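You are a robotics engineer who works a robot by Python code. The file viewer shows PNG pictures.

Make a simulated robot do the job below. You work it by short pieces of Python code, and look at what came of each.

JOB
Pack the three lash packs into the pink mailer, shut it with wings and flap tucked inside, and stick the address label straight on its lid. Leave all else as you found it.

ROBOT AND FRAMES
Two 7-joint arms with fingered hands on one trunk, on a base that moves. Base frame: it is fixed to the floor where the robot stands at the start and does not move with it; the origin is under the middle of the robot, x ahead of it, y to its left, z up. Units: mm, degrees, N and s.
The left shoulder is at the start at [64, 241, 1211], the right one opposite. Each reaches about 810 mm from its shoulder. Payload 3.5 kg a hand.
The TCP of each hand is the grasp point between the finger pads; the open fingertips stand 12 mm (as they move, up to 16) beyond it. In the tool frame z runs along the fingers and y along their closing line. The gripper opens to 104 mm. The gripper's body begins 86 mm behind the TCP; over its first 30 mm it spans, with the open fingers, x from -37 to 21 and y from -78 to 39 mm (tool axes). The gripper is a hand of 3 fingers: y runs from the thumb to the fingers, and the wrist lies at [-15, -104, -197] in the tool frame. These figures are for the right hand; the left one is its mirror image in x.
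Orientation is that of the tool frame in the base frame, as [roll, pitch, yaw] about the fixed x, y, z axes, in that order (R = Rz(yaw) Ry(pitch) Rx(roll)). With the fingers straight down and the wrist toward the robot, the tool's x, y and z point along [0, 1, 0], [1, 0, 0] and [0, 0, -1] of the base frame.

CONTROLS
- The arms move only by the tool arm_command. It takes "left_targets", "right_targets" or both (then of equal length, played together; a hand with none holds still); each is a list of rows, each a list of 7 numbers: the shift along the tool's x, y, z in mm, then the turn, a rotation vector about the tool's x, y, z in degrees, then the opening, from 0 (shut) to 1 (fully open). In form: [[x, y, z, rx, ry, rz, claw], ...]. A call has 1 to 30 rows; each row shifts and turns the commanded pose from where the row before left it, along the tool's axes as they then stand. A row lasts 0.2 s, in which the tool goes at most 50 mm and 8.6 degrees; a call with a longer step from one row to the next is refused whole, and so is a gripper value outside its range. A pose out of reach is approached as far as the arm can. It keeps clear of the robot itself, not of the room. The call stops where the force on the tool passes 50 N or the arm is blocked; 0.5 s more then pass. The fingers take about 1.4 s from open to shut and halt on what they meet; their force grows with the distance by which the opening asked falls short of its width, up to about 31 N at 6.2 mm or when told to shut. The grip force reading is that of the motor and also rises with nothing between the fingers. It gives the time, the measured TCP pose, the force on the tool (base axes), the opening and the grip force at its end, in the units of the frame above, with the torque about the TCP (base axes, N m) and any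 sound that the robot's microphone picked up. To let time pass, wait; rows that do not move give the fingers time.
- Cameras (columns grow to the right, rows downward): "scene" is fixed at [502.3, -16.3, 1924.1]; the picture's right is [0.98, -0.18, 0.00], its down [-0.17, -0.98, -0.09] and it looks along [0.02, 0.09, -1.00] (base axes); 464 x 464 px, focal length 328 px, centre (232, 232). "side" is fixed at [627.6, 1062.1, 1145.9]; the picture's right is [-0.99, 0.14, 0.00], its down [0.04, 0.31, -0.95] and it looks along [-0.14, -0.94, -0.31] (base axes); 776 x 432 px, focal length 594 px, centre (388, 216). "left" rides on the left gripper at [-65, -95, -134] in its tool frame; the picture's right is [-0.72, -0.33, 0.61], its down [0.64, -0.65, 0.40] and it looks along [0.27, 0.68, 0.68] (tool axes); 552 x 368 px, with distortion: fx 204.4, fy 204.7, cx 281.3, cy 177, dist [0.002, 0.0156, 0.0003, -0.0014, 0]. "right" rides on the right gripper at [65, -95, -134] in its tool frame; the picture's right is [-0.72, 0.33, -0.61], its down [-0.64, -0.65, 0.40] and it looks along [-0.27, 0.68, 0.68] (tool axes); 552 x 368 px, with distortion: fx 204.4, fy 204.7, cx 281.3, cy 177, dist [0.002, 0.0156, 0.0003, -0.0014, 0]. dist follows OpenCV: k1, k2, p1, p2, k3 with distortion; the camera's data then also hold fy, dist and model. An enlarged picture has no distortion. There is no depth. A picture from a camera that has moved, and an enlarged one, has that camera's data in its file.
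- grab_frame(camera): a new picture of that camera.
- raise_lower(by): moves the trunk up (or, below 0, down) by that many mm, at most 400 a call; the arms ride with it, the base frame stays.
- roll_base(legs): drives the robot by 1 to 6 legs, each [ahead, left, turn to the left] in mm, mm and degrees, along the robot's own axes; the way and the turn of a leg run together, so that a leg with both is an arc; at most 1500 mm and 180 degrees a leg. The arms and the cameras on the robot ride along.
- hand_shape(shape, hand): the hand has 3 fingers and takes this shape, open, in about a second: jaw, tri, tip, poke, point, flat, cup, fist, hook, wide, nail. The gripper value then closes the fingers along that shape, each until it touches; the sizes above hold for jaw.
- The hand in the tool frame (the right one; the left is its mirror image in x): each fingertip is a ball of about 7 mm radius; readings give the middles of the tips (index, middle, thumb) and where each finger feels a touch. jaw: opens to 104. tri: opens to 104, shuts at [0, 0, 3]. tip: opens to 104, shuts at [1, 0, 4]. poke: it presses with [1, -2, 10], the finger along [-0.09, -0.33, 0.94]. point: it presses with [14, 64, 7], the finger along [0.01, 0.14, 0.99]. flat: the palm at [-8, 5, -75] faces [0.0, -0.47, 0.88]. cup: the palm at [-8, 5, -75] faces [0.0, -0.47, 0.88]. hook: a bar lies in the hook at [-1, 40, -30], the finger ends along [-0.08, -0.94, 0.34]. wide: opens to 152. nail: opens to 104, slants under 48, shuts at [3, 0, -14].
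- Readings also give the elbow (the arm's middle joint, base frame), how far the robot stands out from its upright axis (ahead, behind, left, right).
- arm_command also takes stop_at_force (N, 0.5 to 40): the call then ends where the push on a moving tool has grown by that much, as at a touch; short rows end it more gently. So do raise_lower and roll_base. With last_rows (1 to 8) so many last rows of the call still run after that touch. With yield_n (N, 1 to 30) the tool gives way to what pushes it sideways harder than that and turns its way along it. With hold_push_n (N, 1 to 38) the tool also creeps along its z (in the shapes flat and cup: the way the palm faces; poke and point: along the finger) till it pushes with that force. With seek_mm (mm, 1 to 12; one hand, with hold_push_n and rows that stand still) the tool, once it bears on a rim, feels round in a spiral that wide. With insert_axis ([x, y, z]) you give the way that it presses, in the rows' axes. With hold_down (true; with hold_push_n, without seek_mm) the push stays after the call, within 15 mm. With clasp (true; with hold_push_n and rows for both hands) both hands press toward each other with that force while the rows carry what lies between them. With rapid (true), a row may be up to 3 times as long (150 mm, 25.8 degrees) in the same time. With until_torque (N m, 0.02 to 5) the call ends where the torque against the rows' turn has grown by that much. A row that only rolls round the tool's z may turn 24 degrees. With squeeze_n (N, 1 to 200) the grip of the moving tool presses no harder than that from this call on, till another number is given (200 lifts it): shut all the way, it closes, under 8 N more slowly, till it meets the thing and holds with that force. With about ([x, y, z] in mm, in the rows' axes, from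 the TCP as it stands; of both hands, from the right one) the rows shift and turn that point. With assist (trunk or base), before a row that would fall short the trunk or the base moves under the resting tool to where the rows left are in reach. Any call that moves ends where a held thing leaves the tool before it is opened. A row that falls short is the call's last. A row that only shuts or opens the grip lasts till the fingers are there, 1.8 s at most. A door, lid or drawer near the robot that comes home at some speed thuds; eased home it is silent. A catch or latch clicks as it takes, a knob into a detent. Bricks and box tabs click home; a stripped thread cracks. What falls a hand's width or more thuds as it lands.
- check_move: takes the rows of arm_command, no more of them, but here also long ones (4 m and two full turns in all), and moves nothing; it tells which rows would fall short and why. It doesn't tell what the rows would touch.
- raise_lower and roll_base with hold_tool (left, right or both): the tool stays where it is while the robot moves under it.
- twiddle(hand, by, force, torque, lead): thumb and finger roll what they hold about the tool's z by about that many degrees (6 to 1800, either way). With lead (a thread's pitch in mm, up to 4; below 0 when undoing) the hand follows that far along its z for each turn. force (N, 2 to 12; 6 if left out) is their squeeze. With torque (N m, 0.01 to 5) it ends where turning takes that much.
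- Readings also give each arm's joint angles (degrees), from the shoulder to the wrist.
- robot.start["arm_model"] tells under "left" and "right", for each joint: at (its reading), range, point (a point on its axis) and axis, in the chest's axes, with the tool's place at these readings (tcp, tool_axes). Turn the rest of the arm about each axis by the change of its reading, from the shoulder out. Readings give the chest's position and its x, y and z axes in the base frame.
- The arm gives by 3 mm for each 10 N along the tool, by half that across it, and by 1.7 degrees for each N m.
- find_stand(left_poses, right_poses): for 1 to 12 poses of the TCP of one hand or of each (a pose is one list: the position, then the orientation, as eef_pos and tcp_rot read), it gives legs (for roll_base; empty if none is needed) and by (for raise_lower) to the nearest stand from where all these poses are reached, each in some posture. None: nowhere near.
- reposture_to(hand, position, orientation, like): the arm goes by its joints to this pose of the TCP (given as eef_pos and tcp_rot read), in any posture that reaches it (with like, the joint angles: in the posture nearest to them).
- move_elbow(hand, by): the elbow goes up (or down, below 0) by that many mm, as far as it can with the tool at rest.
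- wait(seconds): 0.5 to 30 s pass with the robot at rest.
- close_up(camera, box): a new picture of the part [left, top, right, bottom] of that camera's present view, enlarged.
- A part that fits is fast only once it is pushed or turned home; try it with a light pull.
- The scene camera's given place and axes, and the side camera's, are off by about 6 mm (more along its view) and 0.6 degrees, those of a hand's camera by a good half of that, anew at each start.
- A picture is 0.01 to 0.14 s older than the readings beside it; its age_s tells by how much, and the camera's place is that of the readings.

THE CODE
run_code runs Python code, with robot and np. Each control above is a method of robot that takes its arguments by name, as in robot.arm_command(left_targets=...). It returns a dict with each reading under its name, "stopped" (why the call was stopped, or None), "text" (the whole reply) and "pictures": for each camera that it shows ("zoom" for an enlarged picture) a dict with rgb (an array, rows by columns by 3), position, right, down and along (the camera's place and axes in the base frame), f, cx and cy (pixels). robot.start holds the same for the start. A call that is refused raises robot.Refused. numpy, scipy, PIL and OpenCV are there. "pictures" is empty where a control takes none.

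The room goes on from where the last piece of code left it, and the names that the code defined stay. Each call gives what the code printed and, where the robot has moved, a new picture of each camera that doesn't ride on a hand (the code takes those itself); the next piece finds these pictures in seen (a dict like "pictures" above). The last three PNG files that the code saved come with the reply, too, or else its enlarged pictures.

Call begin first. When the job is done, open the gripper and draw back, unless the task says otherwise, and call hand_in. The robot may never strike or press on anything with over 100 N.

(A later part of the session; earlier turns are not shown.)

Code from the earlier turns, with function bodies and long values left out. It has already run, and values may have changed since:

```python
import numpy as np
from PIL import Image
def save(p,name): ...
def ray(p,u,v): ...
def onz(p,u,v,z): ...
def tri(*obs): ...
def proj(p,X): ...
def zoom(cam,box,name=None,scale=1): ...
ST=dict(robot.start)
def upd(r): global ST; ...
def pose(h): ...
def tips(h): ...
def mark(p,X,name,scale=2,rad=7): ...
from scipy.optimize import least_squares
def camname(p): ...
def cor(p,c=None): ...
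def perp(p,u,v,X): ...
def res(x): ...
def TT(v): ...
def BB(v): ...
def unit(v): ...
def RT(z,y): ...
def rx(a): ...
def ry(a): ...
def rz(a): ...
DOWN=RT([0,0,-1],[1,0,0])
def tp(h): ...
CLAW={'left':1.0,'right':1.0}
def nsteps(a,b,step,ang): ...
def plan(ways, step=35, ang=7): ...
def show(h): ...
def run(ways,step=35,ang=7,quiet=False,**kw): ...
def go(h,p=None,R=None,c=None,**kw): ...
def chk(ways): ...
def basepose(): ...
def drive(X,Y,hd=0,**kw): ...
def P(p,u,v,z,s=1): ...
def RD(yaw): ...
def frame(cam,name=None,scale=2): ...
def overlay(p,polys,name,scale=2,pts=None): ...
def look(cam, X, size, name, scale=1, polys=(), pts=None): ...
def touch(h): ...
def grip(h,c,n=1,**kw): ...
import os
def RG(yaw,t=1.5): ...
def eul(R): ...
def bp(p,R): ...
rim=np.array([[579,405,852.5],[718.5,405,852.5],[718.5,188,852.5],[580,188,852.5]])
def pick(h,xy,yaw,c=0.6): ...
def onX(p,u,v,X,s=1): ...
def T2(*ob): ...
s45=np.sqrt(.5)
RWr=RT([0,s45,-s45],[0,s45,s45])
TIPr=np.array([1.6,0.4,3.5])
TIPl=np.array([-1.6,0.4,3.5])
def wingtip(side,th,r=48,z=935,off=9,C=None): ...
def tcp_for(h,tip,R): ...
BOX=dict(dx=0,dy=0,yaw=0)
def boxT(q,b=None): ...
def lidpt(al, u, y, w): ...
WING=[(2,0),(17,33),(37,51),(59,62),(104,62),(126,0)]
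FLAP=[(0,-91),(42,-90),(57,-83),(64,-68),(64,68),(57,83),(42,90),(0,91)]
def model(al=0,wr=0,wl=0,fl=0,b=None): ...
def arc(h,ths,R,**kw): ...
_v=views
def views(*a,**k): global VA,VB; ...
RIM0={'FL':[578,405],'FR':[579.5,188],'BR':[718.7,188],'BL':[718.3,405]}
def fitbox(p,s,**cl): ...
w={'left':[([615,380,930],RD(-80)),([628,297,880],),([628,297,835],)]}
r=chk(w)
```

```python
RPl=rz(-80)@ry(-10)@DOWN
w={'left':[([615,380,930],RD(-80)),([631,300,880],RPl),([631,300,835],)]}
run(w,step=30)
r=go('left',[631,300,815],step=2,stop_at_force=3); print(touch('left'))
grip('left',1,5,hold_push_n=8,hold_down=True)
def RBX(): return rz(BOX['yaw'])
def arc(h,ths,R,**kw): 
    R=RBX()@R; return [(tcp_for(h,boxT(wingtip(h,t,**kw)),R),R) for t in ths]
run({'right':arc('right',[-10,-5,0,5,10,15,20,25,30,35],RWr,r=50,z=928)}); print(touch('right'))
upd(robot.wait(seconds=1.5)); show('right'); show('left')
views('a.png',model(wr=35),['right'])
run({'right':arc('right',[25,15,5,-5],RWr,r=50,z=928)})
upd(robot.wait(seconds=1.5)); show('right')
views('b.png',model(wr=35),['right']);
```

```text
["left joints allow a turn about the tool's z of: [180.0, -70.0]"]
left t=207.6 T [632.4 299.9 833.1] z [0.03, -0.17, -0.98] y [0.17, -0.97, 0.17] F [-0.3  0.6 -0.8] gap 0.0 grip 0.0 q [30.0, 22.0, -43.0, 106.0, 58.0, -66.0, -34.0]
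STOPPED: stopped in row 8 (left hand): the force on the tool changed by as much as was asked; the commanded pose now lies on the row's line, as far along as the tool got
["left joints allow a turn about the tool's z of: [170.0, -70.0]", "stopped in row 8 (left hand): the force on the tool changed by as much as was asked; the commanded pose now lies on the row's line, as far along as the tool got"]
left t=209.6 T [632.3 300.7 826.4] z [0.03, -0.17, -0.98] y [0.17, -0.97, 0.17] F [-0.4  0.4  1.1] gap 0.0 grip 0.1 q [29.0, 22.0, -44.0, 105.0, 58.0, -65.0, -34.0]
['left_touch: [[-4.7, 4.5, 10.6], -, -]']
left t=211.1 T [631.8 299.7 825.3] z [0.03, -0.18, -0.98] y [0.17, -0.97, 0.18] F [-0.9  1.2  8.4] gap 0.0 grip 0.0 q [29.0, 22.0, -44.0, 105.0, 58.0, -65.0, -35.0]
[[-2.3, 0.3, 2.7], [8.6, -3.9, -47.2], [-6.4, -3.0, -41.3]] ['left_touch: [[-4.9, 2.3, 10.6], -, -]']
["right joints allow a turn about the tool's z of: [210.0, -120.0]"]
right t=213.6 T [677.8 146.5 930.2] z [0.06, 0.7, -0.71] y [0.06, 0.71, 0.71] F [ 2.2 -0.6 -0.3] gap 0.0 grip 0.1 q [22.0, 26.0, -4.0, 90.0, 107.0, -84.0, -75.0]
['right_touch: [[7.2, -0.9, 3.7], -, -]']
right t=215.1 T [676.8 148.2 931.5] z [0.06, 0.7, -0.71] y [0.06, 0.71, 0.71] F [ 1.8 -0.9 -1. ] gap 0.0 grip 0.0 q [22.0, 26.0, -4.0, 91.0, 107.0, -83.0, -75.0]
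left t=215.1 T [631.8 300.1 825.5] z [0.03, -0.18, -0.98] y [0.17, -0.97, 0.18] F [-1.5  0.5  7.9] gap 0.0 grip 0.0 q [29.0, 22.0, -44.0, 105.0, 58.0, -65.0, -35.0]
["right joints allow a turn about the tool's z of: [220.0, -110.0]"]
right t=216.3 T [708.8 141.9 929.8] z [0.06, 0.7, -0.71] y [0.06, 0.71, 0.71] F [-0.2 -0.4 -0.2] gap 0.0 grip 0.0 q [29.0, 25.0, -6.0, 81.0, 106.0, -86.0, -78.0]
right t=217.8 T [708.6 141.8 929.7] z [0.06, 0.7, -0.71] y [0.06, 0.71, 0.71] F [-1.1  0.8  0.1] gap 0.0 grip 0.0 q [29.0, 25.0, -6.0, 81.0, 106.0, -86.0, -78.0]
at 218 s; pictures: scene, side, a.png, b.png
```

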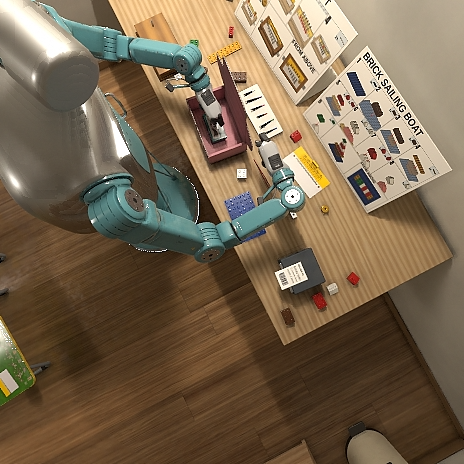

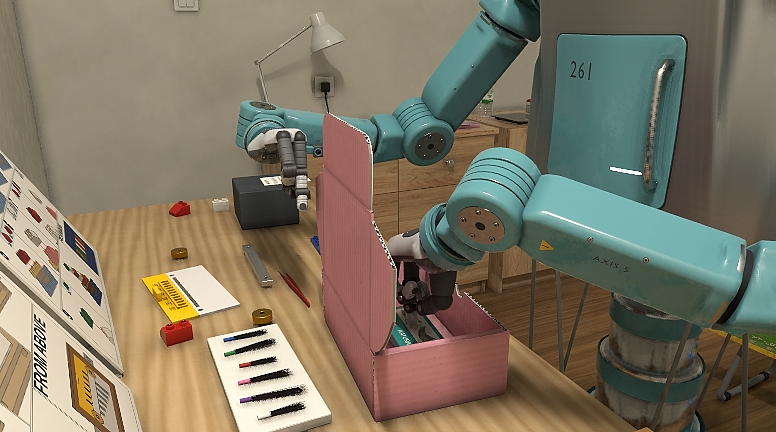

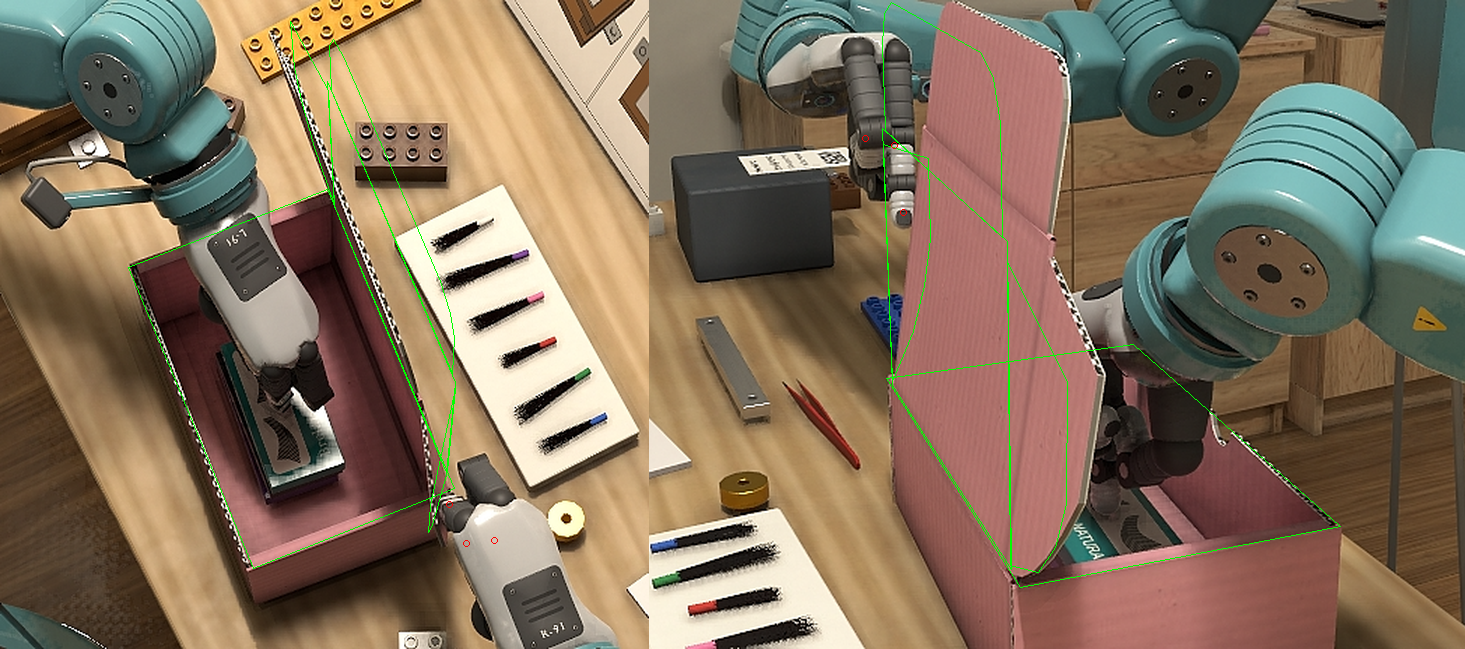

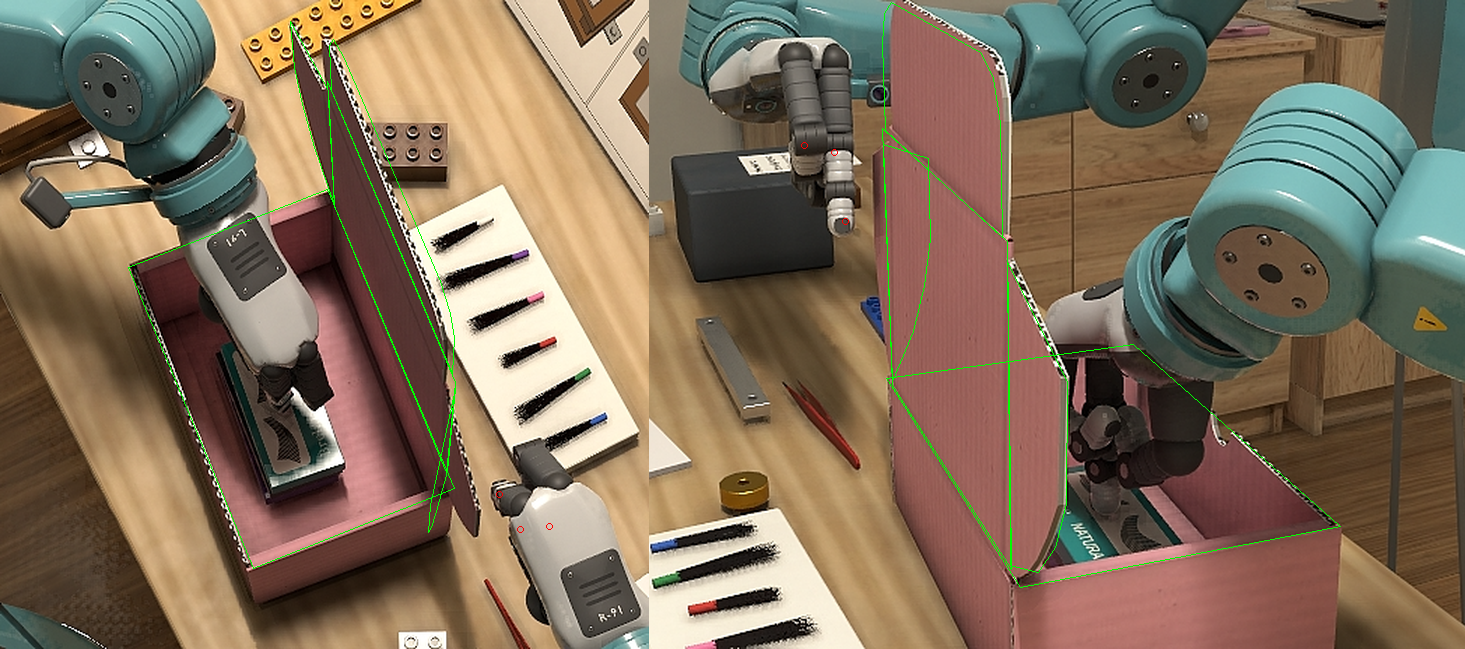

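```python
def arc(h,ths,R,**kw): 
    s=-1 if h=='right' else 1; out=[]
    for t in ths:
        Rr=RBX()@rz(s*max(0,t-90)*0.5)@R; out.append((tcp_for(h,boxT(wingtip(h,t,**kw)),Rr),Rr))
    return out
w={'right':arc('right',np.arange(5,91,5),RWr,r=48,z=934)}
r=chk({'right':arc('right',[30,60,90,125],RWr,r=48,z=934)}); assert 'every row' in r['text']
run(w); print(touch('right'))
views('a.png',model(wr=90),['right'])
run({'right':arc('right',np.arange(95,121,5),RWr,r=48,z=936)}); print(touch('right'))
upd(robot.wait(seconds=1.5)); show('right'); show('left')
views('b.png',model(wr=120),['right'])
run({'right':arc('right',np.arange(110,59,-10),RWr,r=48,z=936)})
upd(robot.wait(seconds=1.5)); show('right'); print(touch('right'))
views('c.png',model(wr=100),['right']);
```

```text
every row is in reach
right fingertips at the last pose, as now bent (base frame): [[567.0, 397.0, 933.0], [575.0, 357.0, 965.0], [560.0, 364.0, 962.0]]
["right joints allow a turn about the tool's z of: [140.0, -130.0]"]
right t=221.8 T [653.6 185.5 937. ] z [0.06, 0.7, -0.71] y [0.06, 0.71, 0.71] F [ 2.7 -2.4  1.7] gap 0.0 grip 0.0 q [18.0, 24.0, -6.0, 100.0, 103.0, -79.0, -70.0]
['right_touch: [[6.6, 0.0, 8.1], -, -]']
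["right joints allow a turn about the tool's z of: [60.0, -260.0]"]
right t=223.5 T [654.4 214.3 936.7] z [0.23, 0.67, -0.71] y [0.24, 0.67, 0.71] F [ 1.7 -1.   0.1] gap 0.0 grip 0.0 q [8.0, 20.0, -5.0, 113.0, 90.0, -63.0, -61.0]
['right_touch: [-, -, [8.3, -22.6, -25.0]]']
right t=225.0 T [654.4 214.3 936.6] z [0.24, 0.67, -0.71] y [0.24, 0.66, 0.71] F [ 0.9 -1.5  0.5] gap 0.0 grip 0.0 q [8.0, 20.0, -5.0, 113.0, 90.0, -63.0, -61.0]
left t=225.0 T [631.5 301.6 825.4] z [0.03, -0.17, -0.98] y [0.17, -0.97, 0.18] F [-1.7 -0.5  9.7] gap 0.0 grip 0.0 q [29.0, 22.0, -44.0, 105.0, 58.0, -65.0, -35.0]
["right joints allow a turn about the tool's z of: [140.0, -130.0]"]
right t=226.7 T [661.3 164.8 937.9] z [0.07, 0.71, -0.7] y [0.06, 0.7, 0.71] F [-0.7  0.4  0. ] gap 0.0 grip 0.1 q [18.0, 26.0, -4.0, 97.0, 106.0, -80.0, -72.0]
right t=228.2 T [660.9 164.8 938.1] z [0.07, 0.71, -0.7] y [0.06, 0.7, 0.71] F [-0.3 -0.3  1. ] gap 0.0 grip 0.0 q [18.0, 26.0, -4.0, 97.0, 106.0, -80.0, -72.0]
[]
at 228 s; pictures: scene, side, a.png, b.png, c.png
```

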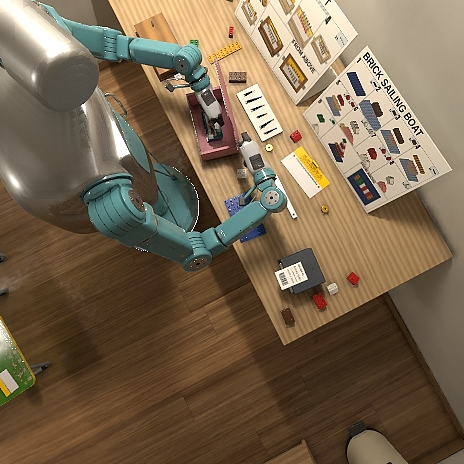

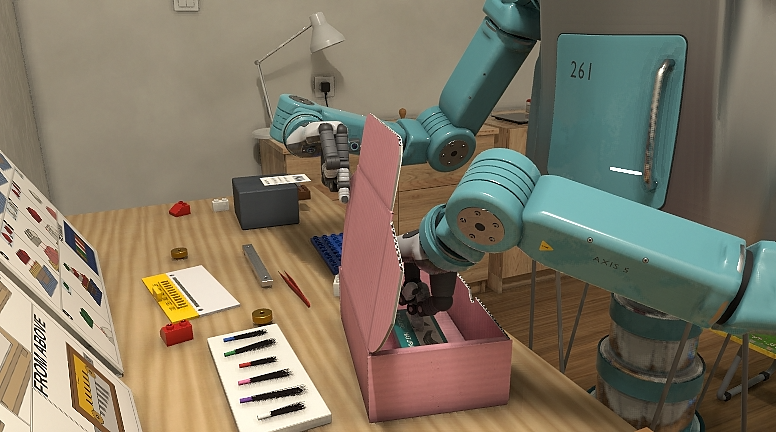

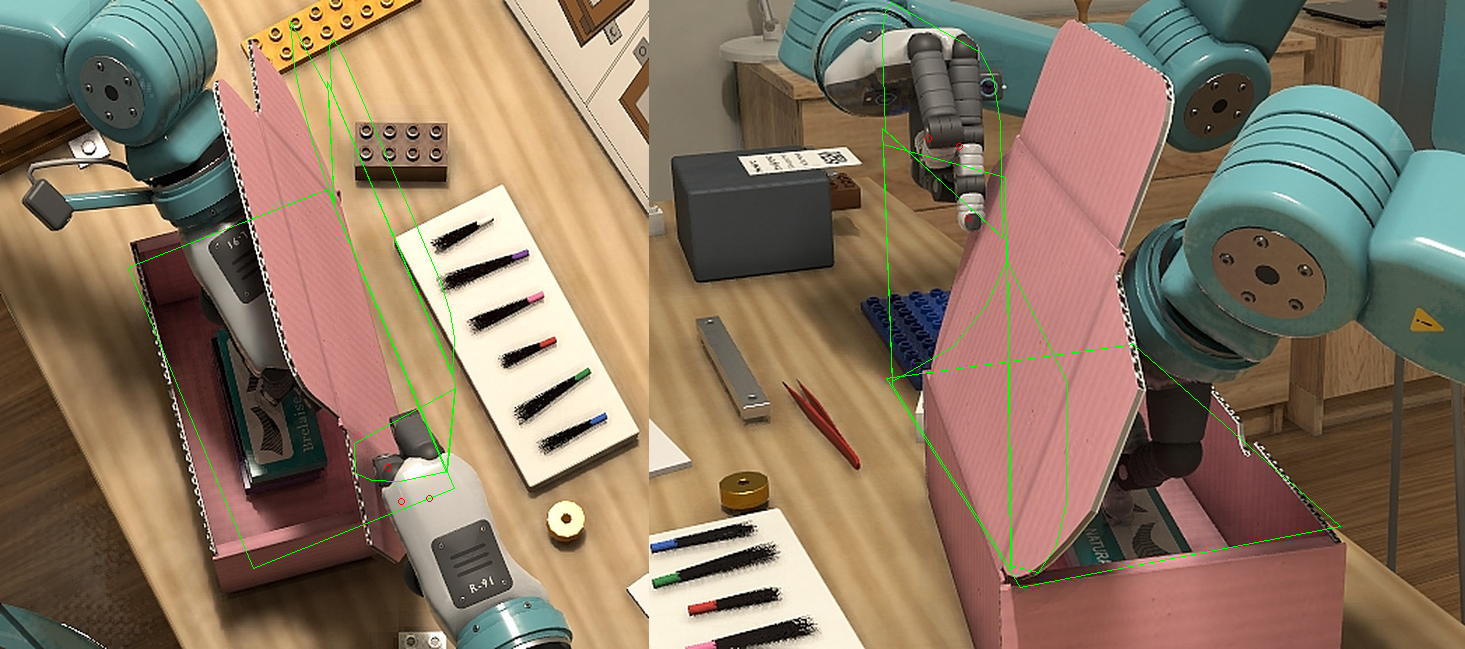

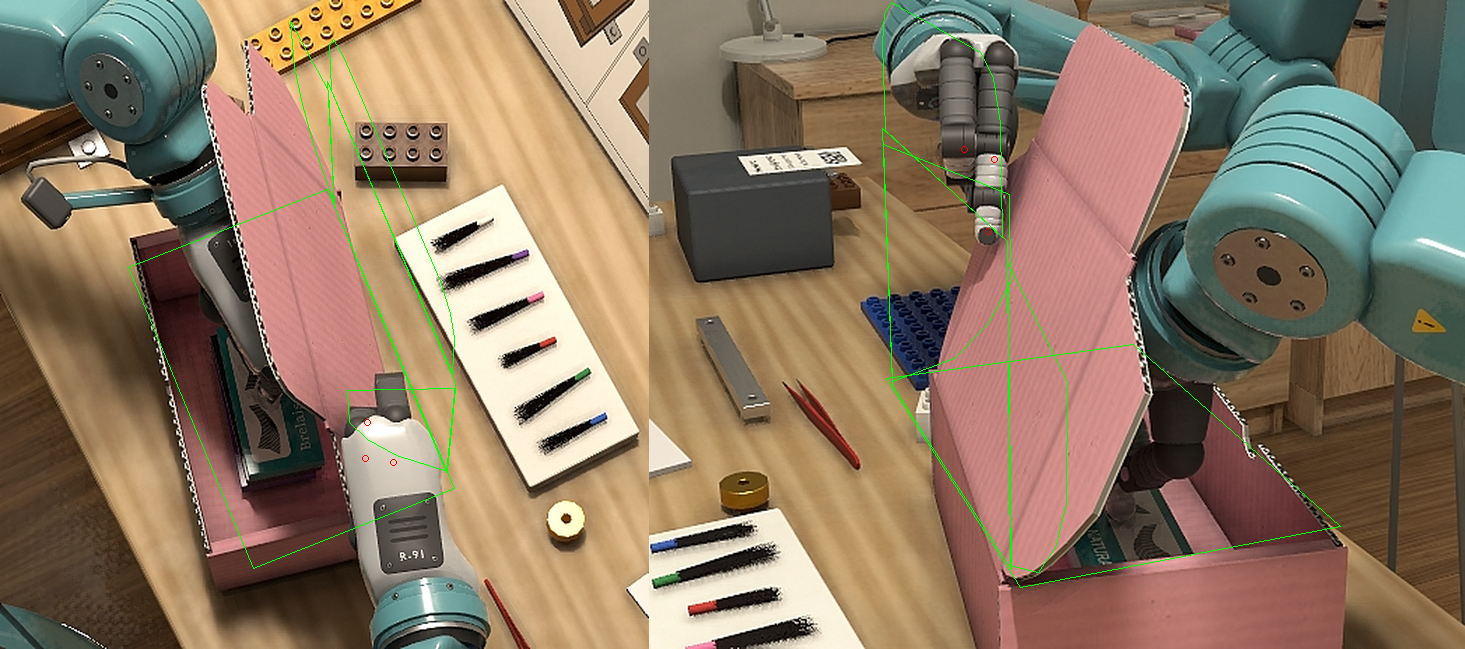

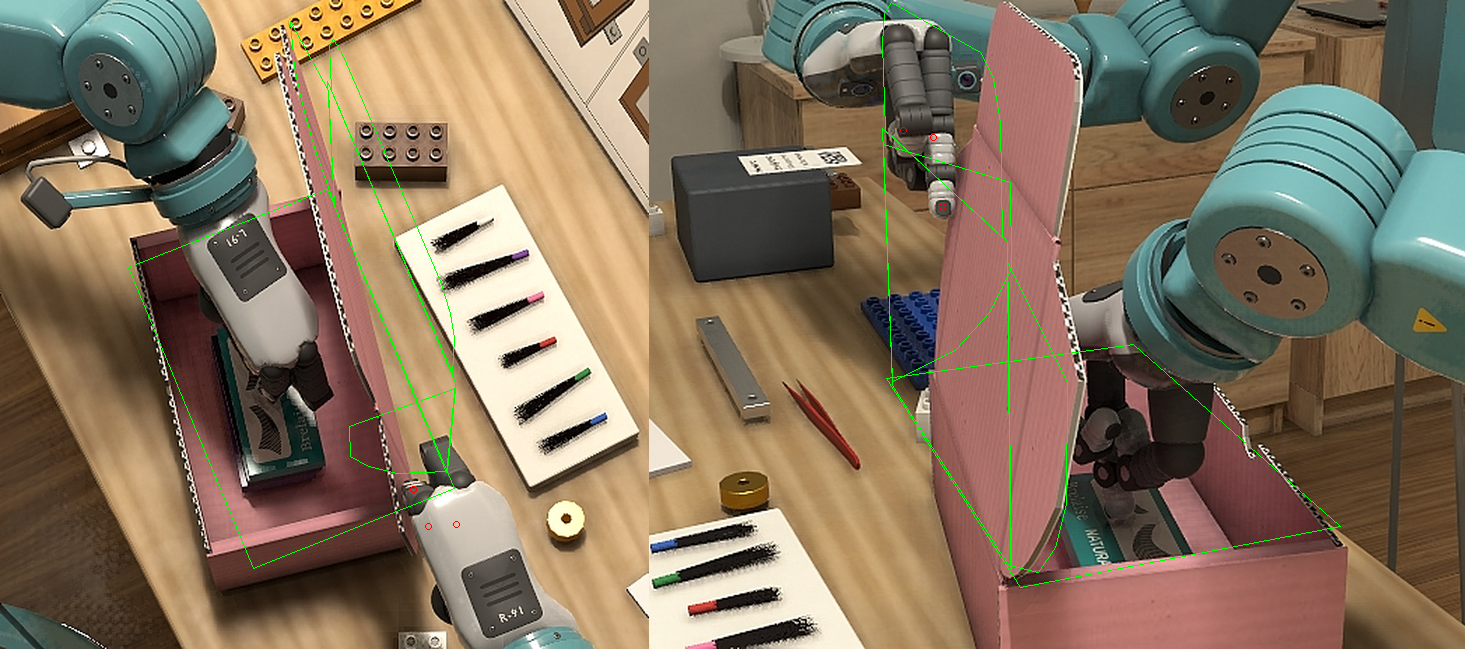

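```python
p,R=tp('right'); go('right',p+[35,-50,10],RWr)
print(robot.wait(seconds=2)['left_wrist_force'])
F1=frame('right','b.png')
look('scene',[650,296,900],380,'a.png',2); VA=look('scene',[650,296,900],380,'a.png',2)
VB=look('side',[680,296,930],520,'c.png',1.6)
```

```text
["right joints allow a turn about the tool's z of: [220.0, -110.0]"]
right t=229.7 T [696.4 115.7 947.6] z [-0.01, 0.71, -0.71] y [0.0, 0.71, 0.71] F [0.  0.5 0.2] gap 0.0 grip 0.0 q [31.0, 28.0, -5.0, 79.0, 111.0, -92.0, -78.0]
[0.7, 0.9, 8.0]
at 232 s; pictures: scene, side, b.png, a.png, c.png
```

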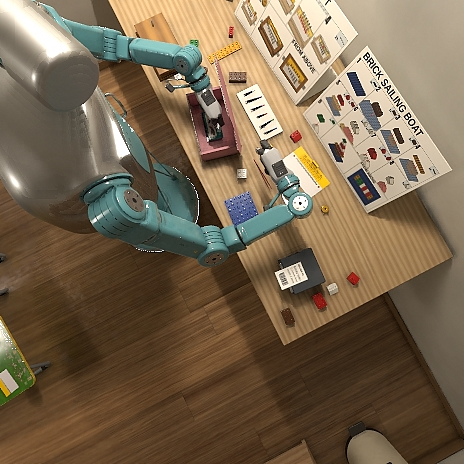

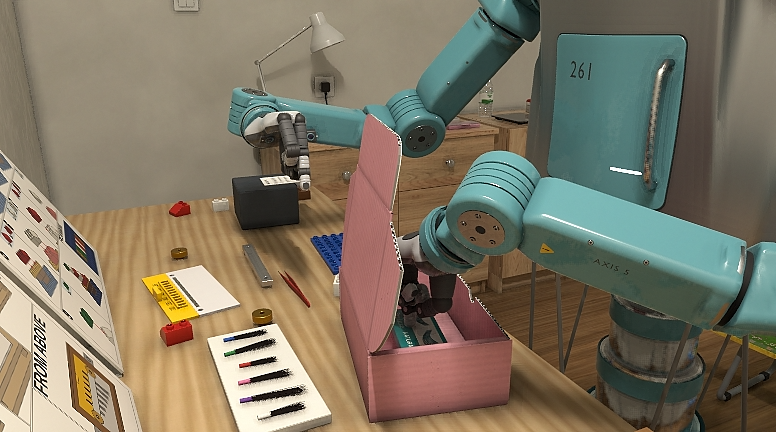

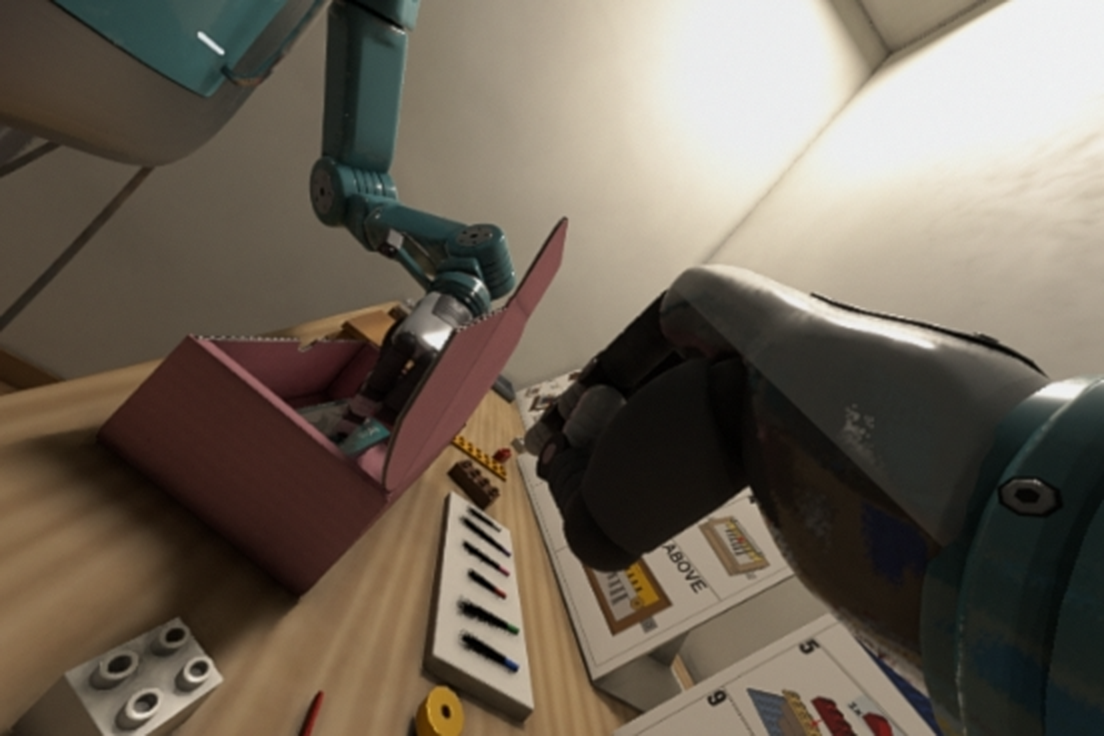

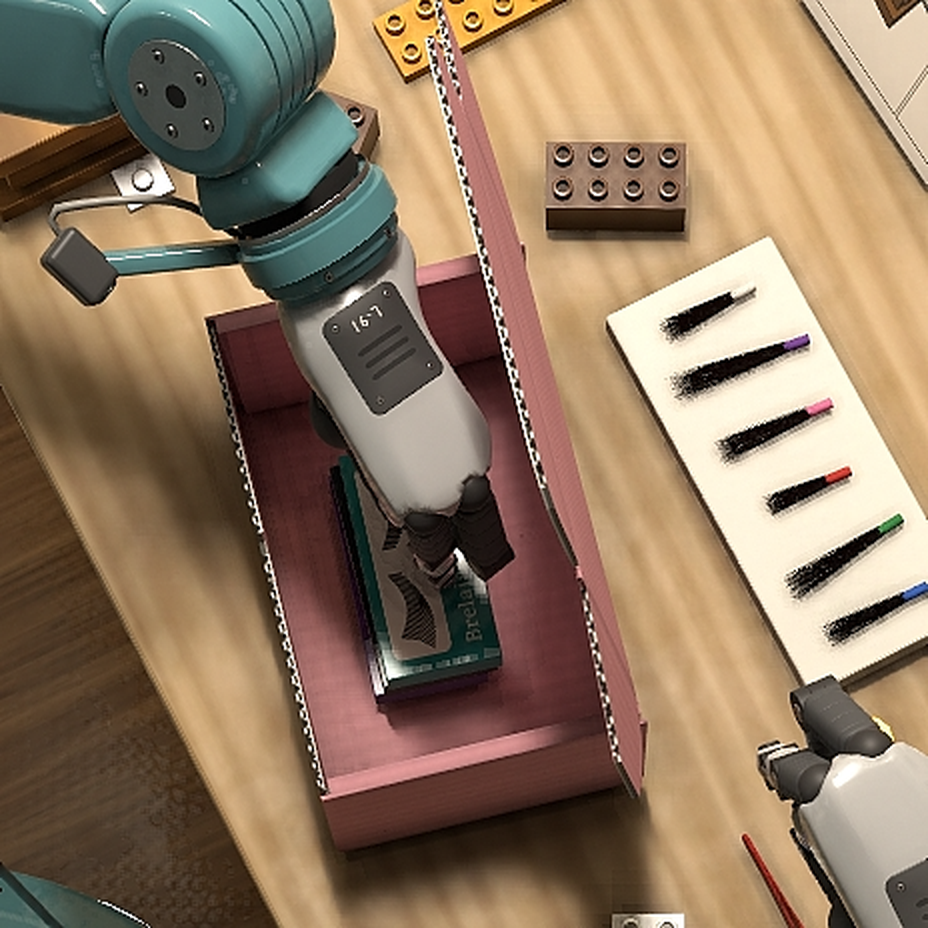

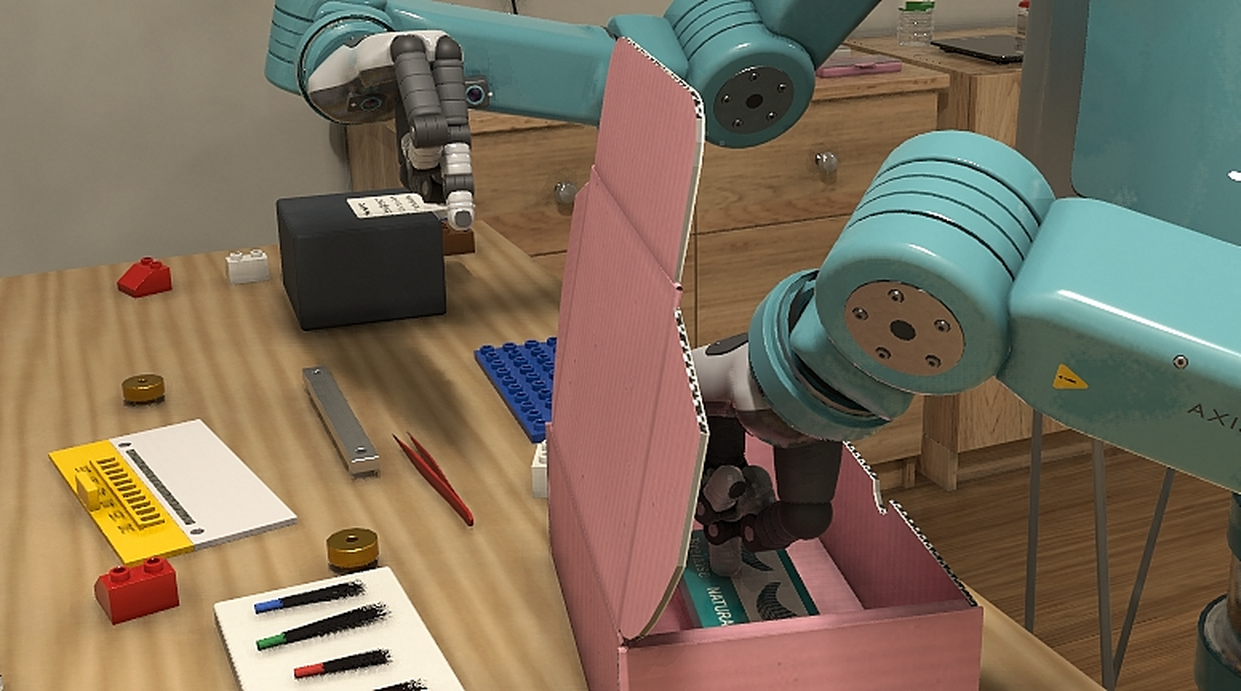

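```python
ANG=dict(al=0,wr=0,wl=0,fl=0)
def landmark(k,s):
    if k in RIM0: q=[*RIM0[k],852.5]
    elif k[:2]=='LC': q=lidpt(s['al'],134,-95.6 if k[2]=='r' else 95.6,0)
    elif k[0]=='W':
        sg=-1 if k[1]=='R' else 1; t=np.radians(s['wr'] if sg<0 else s['wl']); u={'t':104.5,'l':59}[k[2]]; w=63
        q=lidpt(s['al'],u,sg*(96.5+w*np.cos(t)),w*np.sin(t))
    elif k[:2]=='FT':
        t=np.radians(s['fl']); q=lidpt(s['al'],134+64*np.cos(t),{'r':-70,'l':70}[k[2]],64*np.sin(t))
    return boxT(q,s)
def fit(obs,free=('dx','dy','yaw','al','wr','wl','fl'),**init):
    s0={**BOX,**ANG,**init}
    def f(x):
        s={**s0,**dict(zip(free,x))}; r=[]
        for p,sc,cl in obs:
            for k,uv in cl.items(): r+=list(perp(cor(p),uv[0]/sc,uv[1]/sc,BB(landmark(k,s))))
        return np.array(r+[0.003*(s[k]-s0[k]) for k in free])
    r=least_squares(f,[s0[k] for k in free]); s={**s0,**dict(zip(free,r.x))}
    for k in BOX: BOX[k]=float(s[k])
    for k in ANG: ANG[k]=float(s[k])
    print({k:round(float(v),1) for k,v in s.items()},'res',np.linalg.norm(r.fun[:-len(free)].reshape(-1,3),axis=1))
fit([(VA,2,dict(FL=(205,319),FR=(320,799),BR=(646,719),BL=(524,245),LCr=(579,571),WRt=(618,762))),
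     (VB,1.6,dict(FL=(983,605),BL=(622,648),BR=(547,424),LCl=(678,287),LCr=(593,166),WLt=(704,433),WLl=(681,568),FTr=(622,38)))])
views('a.png',model(**ANG));
```

```text
{'dx': -17.8, 'dy': 10.0, 'yaw': -13.1, 'al': 10.0, 'wr': 5.6, 'wl': 0.9, 'fl': -1.3} res [0.8 1.7 0.9 1.3 1.3 0.7 1.4 0.4 0.4 0.5 1.  1.  0.7 0.6]
at 232 s; pictures: a.png
```

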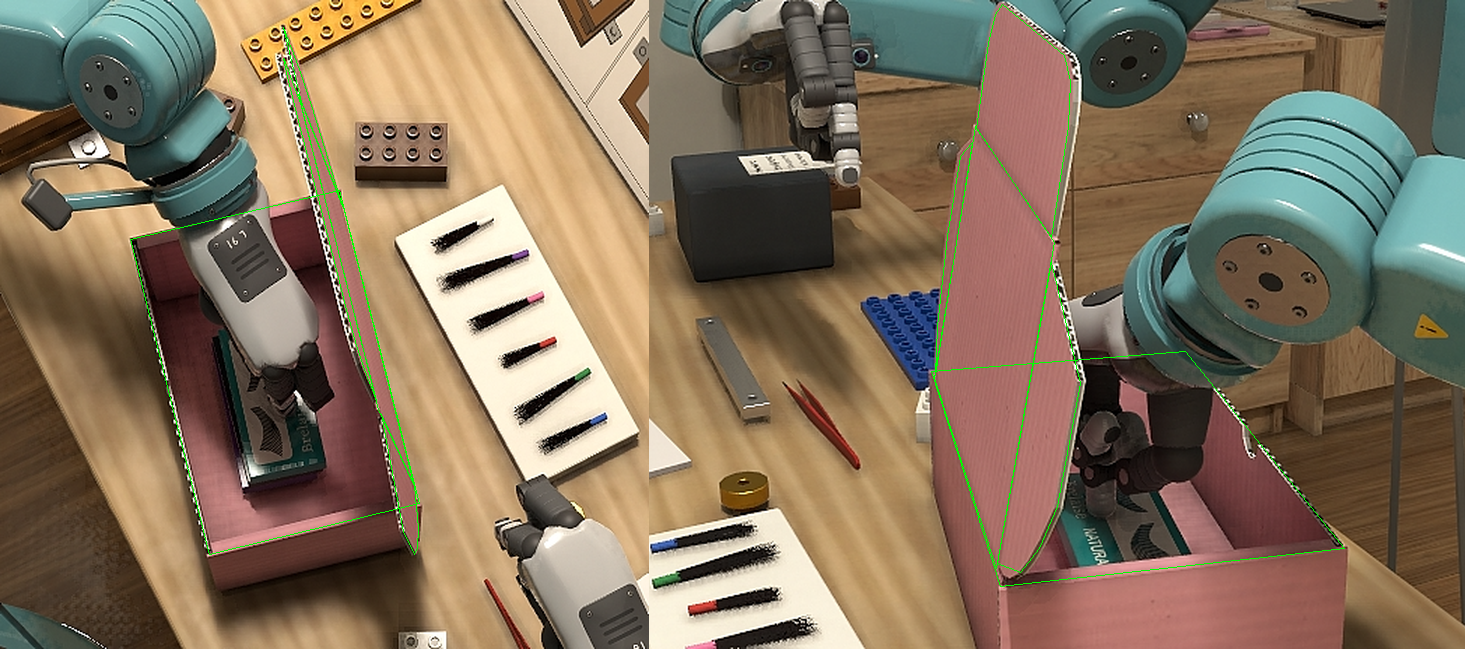

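```python
def meanF(h,t=1.5):
    upd(robot.wait(seconds=t)); return TT(ST[h+'_wrist_force'])
def RW(h,a=62):
    s=1 if h=='right' else -1; a=np.radians(a); return RT([0,s*np.sin(a),-np.cos(a)],[0,s*np.cos(a),np.sin(a)])
def wtip(h,th,al,u=48,r=46,off=9):
    s=-1 if h=='right' else 1; t=np.radians(th)
    return boxT(lidpt(al,u,s*(96.5+r*np.cos(t)+off*np.sin(t)),r*np.sin(t)-off*np.cos(t)))
def warc(h,ths,al0,lean=6,a=62,**kw):
    s=-1 if h=='right' else 1; out=[]
    for t in ths:
        R=RBX()@rz(s*max(0,t-90)*0.5)@RW(h,a); al=al0+lean*np.clip(t/20,0,1)*np.cos(np.radians(min(t,110)))
        out.append((tcp_for(h,wtip(h,t,al,**kw),R),R))
    return out
grip('left',1,8,hold_push_n=18,hold_down=True)
w=warc('right',[-20],10); w=[(w[0][0]+[0,-25,20],w[0][1])]+w
r=chk({'right':w+warc('right',[45,90,115],10)}); assert 'every row' in r['text']
run({'right':w},step=20); F0=meanF('right',3); print('zero',F0)
for ths in ([-10,0,5,10,15],[20,25,30],[35,40,45]):
    run({'right':warc('right',ths,10)},quiet=True); print(ths[-1],meanF('right',2)-F0,touch('right'),TT(ST['left_wrist_force']))
views('a.png',model(al=14,wr=45),['right']); frame('right','b.png');
```

```text
left t=233.9 T [632.6 298.8 823.2] z [0.03, -0.19, -0.98] y [0.17, -0.97, 0.19] F [ 0.4 -2.6 17.3] gap 0.0 grip 0.0 q [29.0, 22.0, -44.0, 104.0, 58.0, -64.0, -36.0]
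[[-1.8, 1.3, 3.2], [8.6, -3.9, -47.2], [-6.4, -3.0, -41.3]] ['left_touch: [[-4.2, 4.5, 8.2], -, -]']
every row is in reach
right fingertips at the last pose, as now bent (base frame): [[539.0, 388.0, 894.0], [544.0, 340.0, 914.0], [530.0, 348.0, 912.0]]
["right joints allow a turn about the tool's z of: [220.0, -100.0]"]
right t=235.7 T [682.9 150.  904.7] z [0.2, 0.86, -0.47] y [0.1, 0.46, 0.88] F [-0.2 -0.2 -0.2] gap 0.0 grip 0.0 q [16.0, 17.0, 3.0, 80.0, 115.0, -83.0, -91.0]
zero [ 0.9 -0.3  0.9]
["right joints allow a turn about the tool's z of: [70.0, -110.0]"]
15 [ 0.3  0.6 -1.3] ['right_touch: [[8.2, -0.1, 5.1], -, -]'] [-2.1  2.7 18.4]
["right joints allow a turn about the tool's z of: [220.0, -110.0]"]
30 [ 0.5 -0.4  0.1] ['right_touch: [[5.6, 6.8, 10.4], -, -]'] [-2.5  2.  16.9]
["right joints allow a turn about the tool's z of: [220.0, -110.0]"]
45 [-0.3 -2.2  0.6] ['right_touch: [[4.4, 6.0, 12.2], -, -]'] [-1.  -0.6 17.9]
at 249 s; pictures: scene, side, a.png, b.png
```

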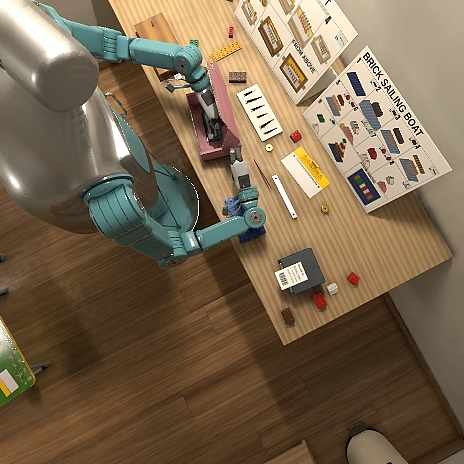

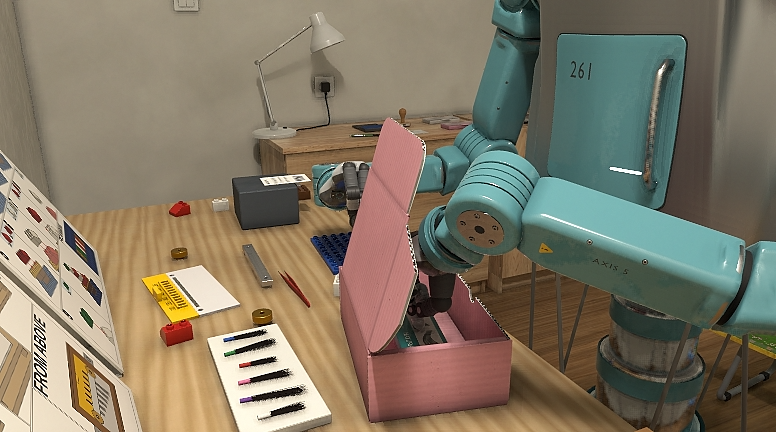

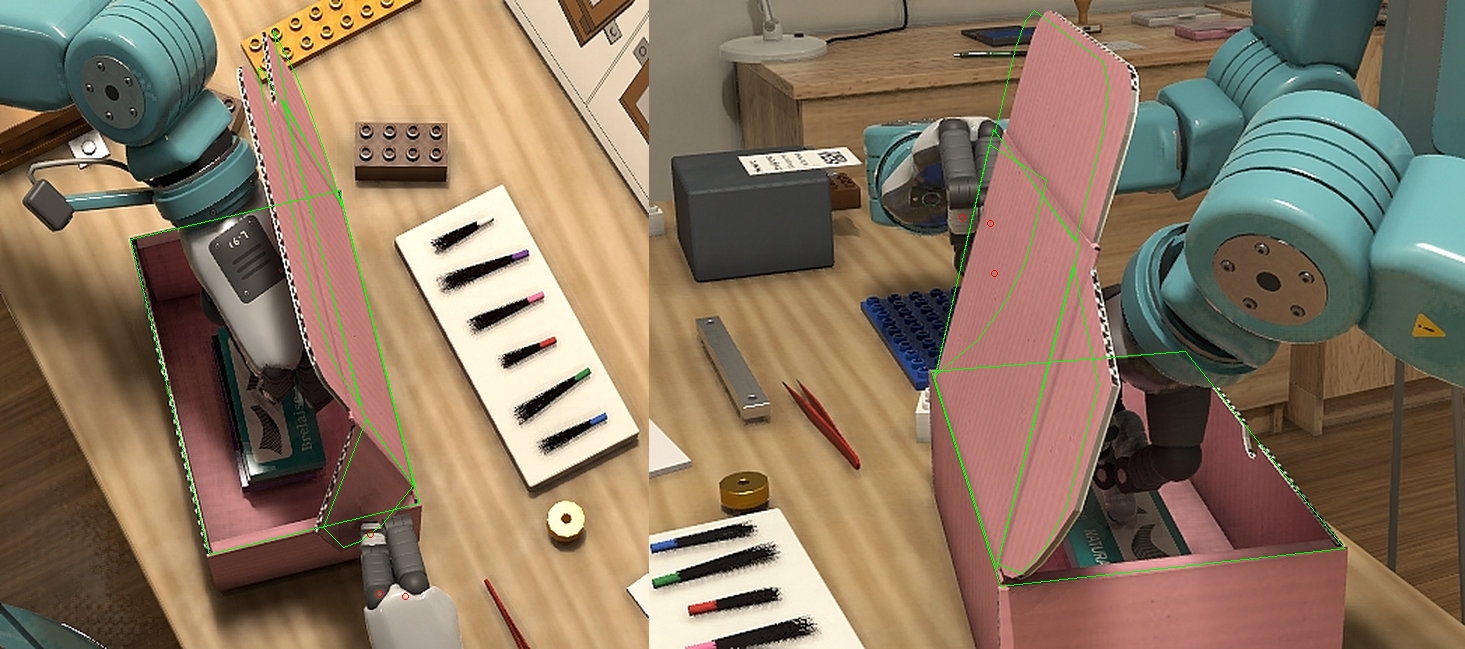

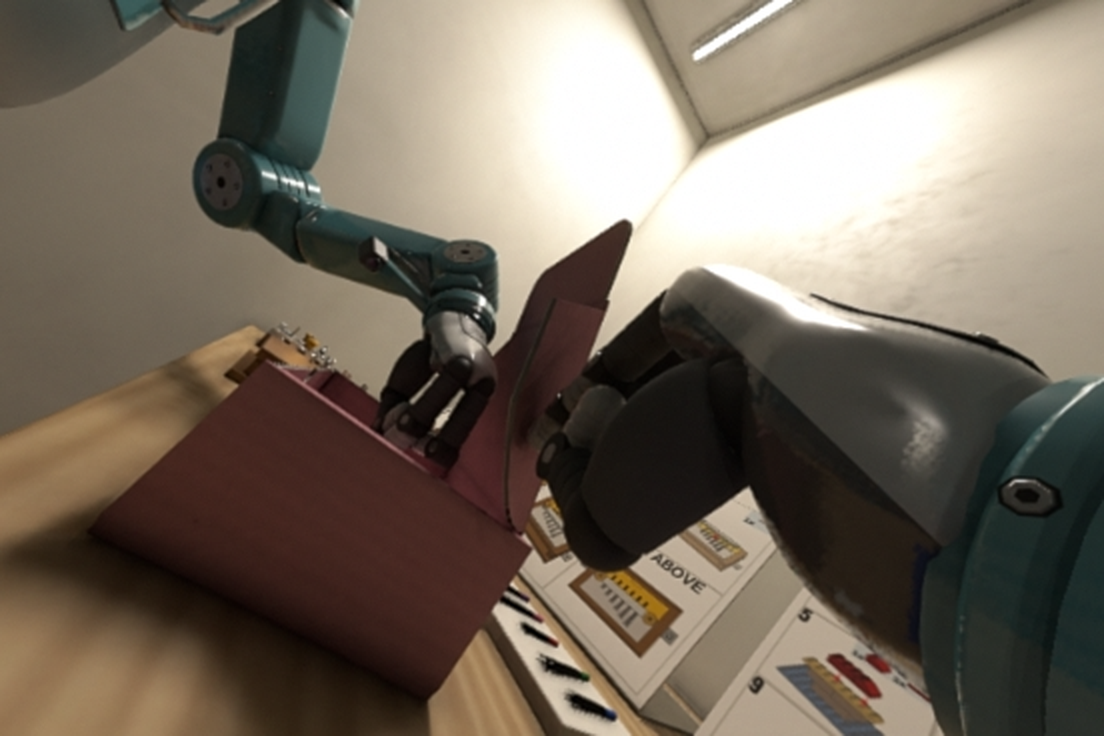

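```python
for ths in ([50,55,60,65],[70,75,80]):
    run({'right':warc('right',ths,10,lean=10)},quiet=True); print(ths[-1],meanF('right',2),touch('right'),TT(ST['left_wrist_force']))
views('a.png',model(al=12,wr=80),['right']); A1=(VA,VB)
run({'right':warc('right',[70,60,50,40,30],10,lean=0)}); print(meanF('right',2),touch('right'))
views('b.png',model(al=10,wr=60),['right']); A2=(VA,VB)
```

```text
["right joints allow a turn about the tool's z of: [130.0, -120.0]"]
65 [ 0.3 -1.3  1.5] ['right_touch: [[5.6, 1.7, 10.9], -, -]'] [-1.4 -1.3 16.9]
["right joints allow a turn about the tool's z of: [110.0, -120.0]"]
80 [ 0.3 -1.8  0.3] ['right_touch: [[3.9, 5.1, 12.3], -, -]'] [-0.9  0.7 18.2]
["right joints allow a turn about the tool's z of: [220.0, -110.0]"]
right t=257.0 T [645.3 154.6 897.1] z [0.2, 0.86, -0.47] y [0.11, 0.46, 0.88] F [-0.6 -0.1  0.2] gap 0.0 grip 0.1 q [8.0, 18.0, 4.0, 88.0, 117.0, -81.0, -91.0]
[0.2 0.  1. ] []
at 259 s; pictures: scene, side, a.png, b.png
```

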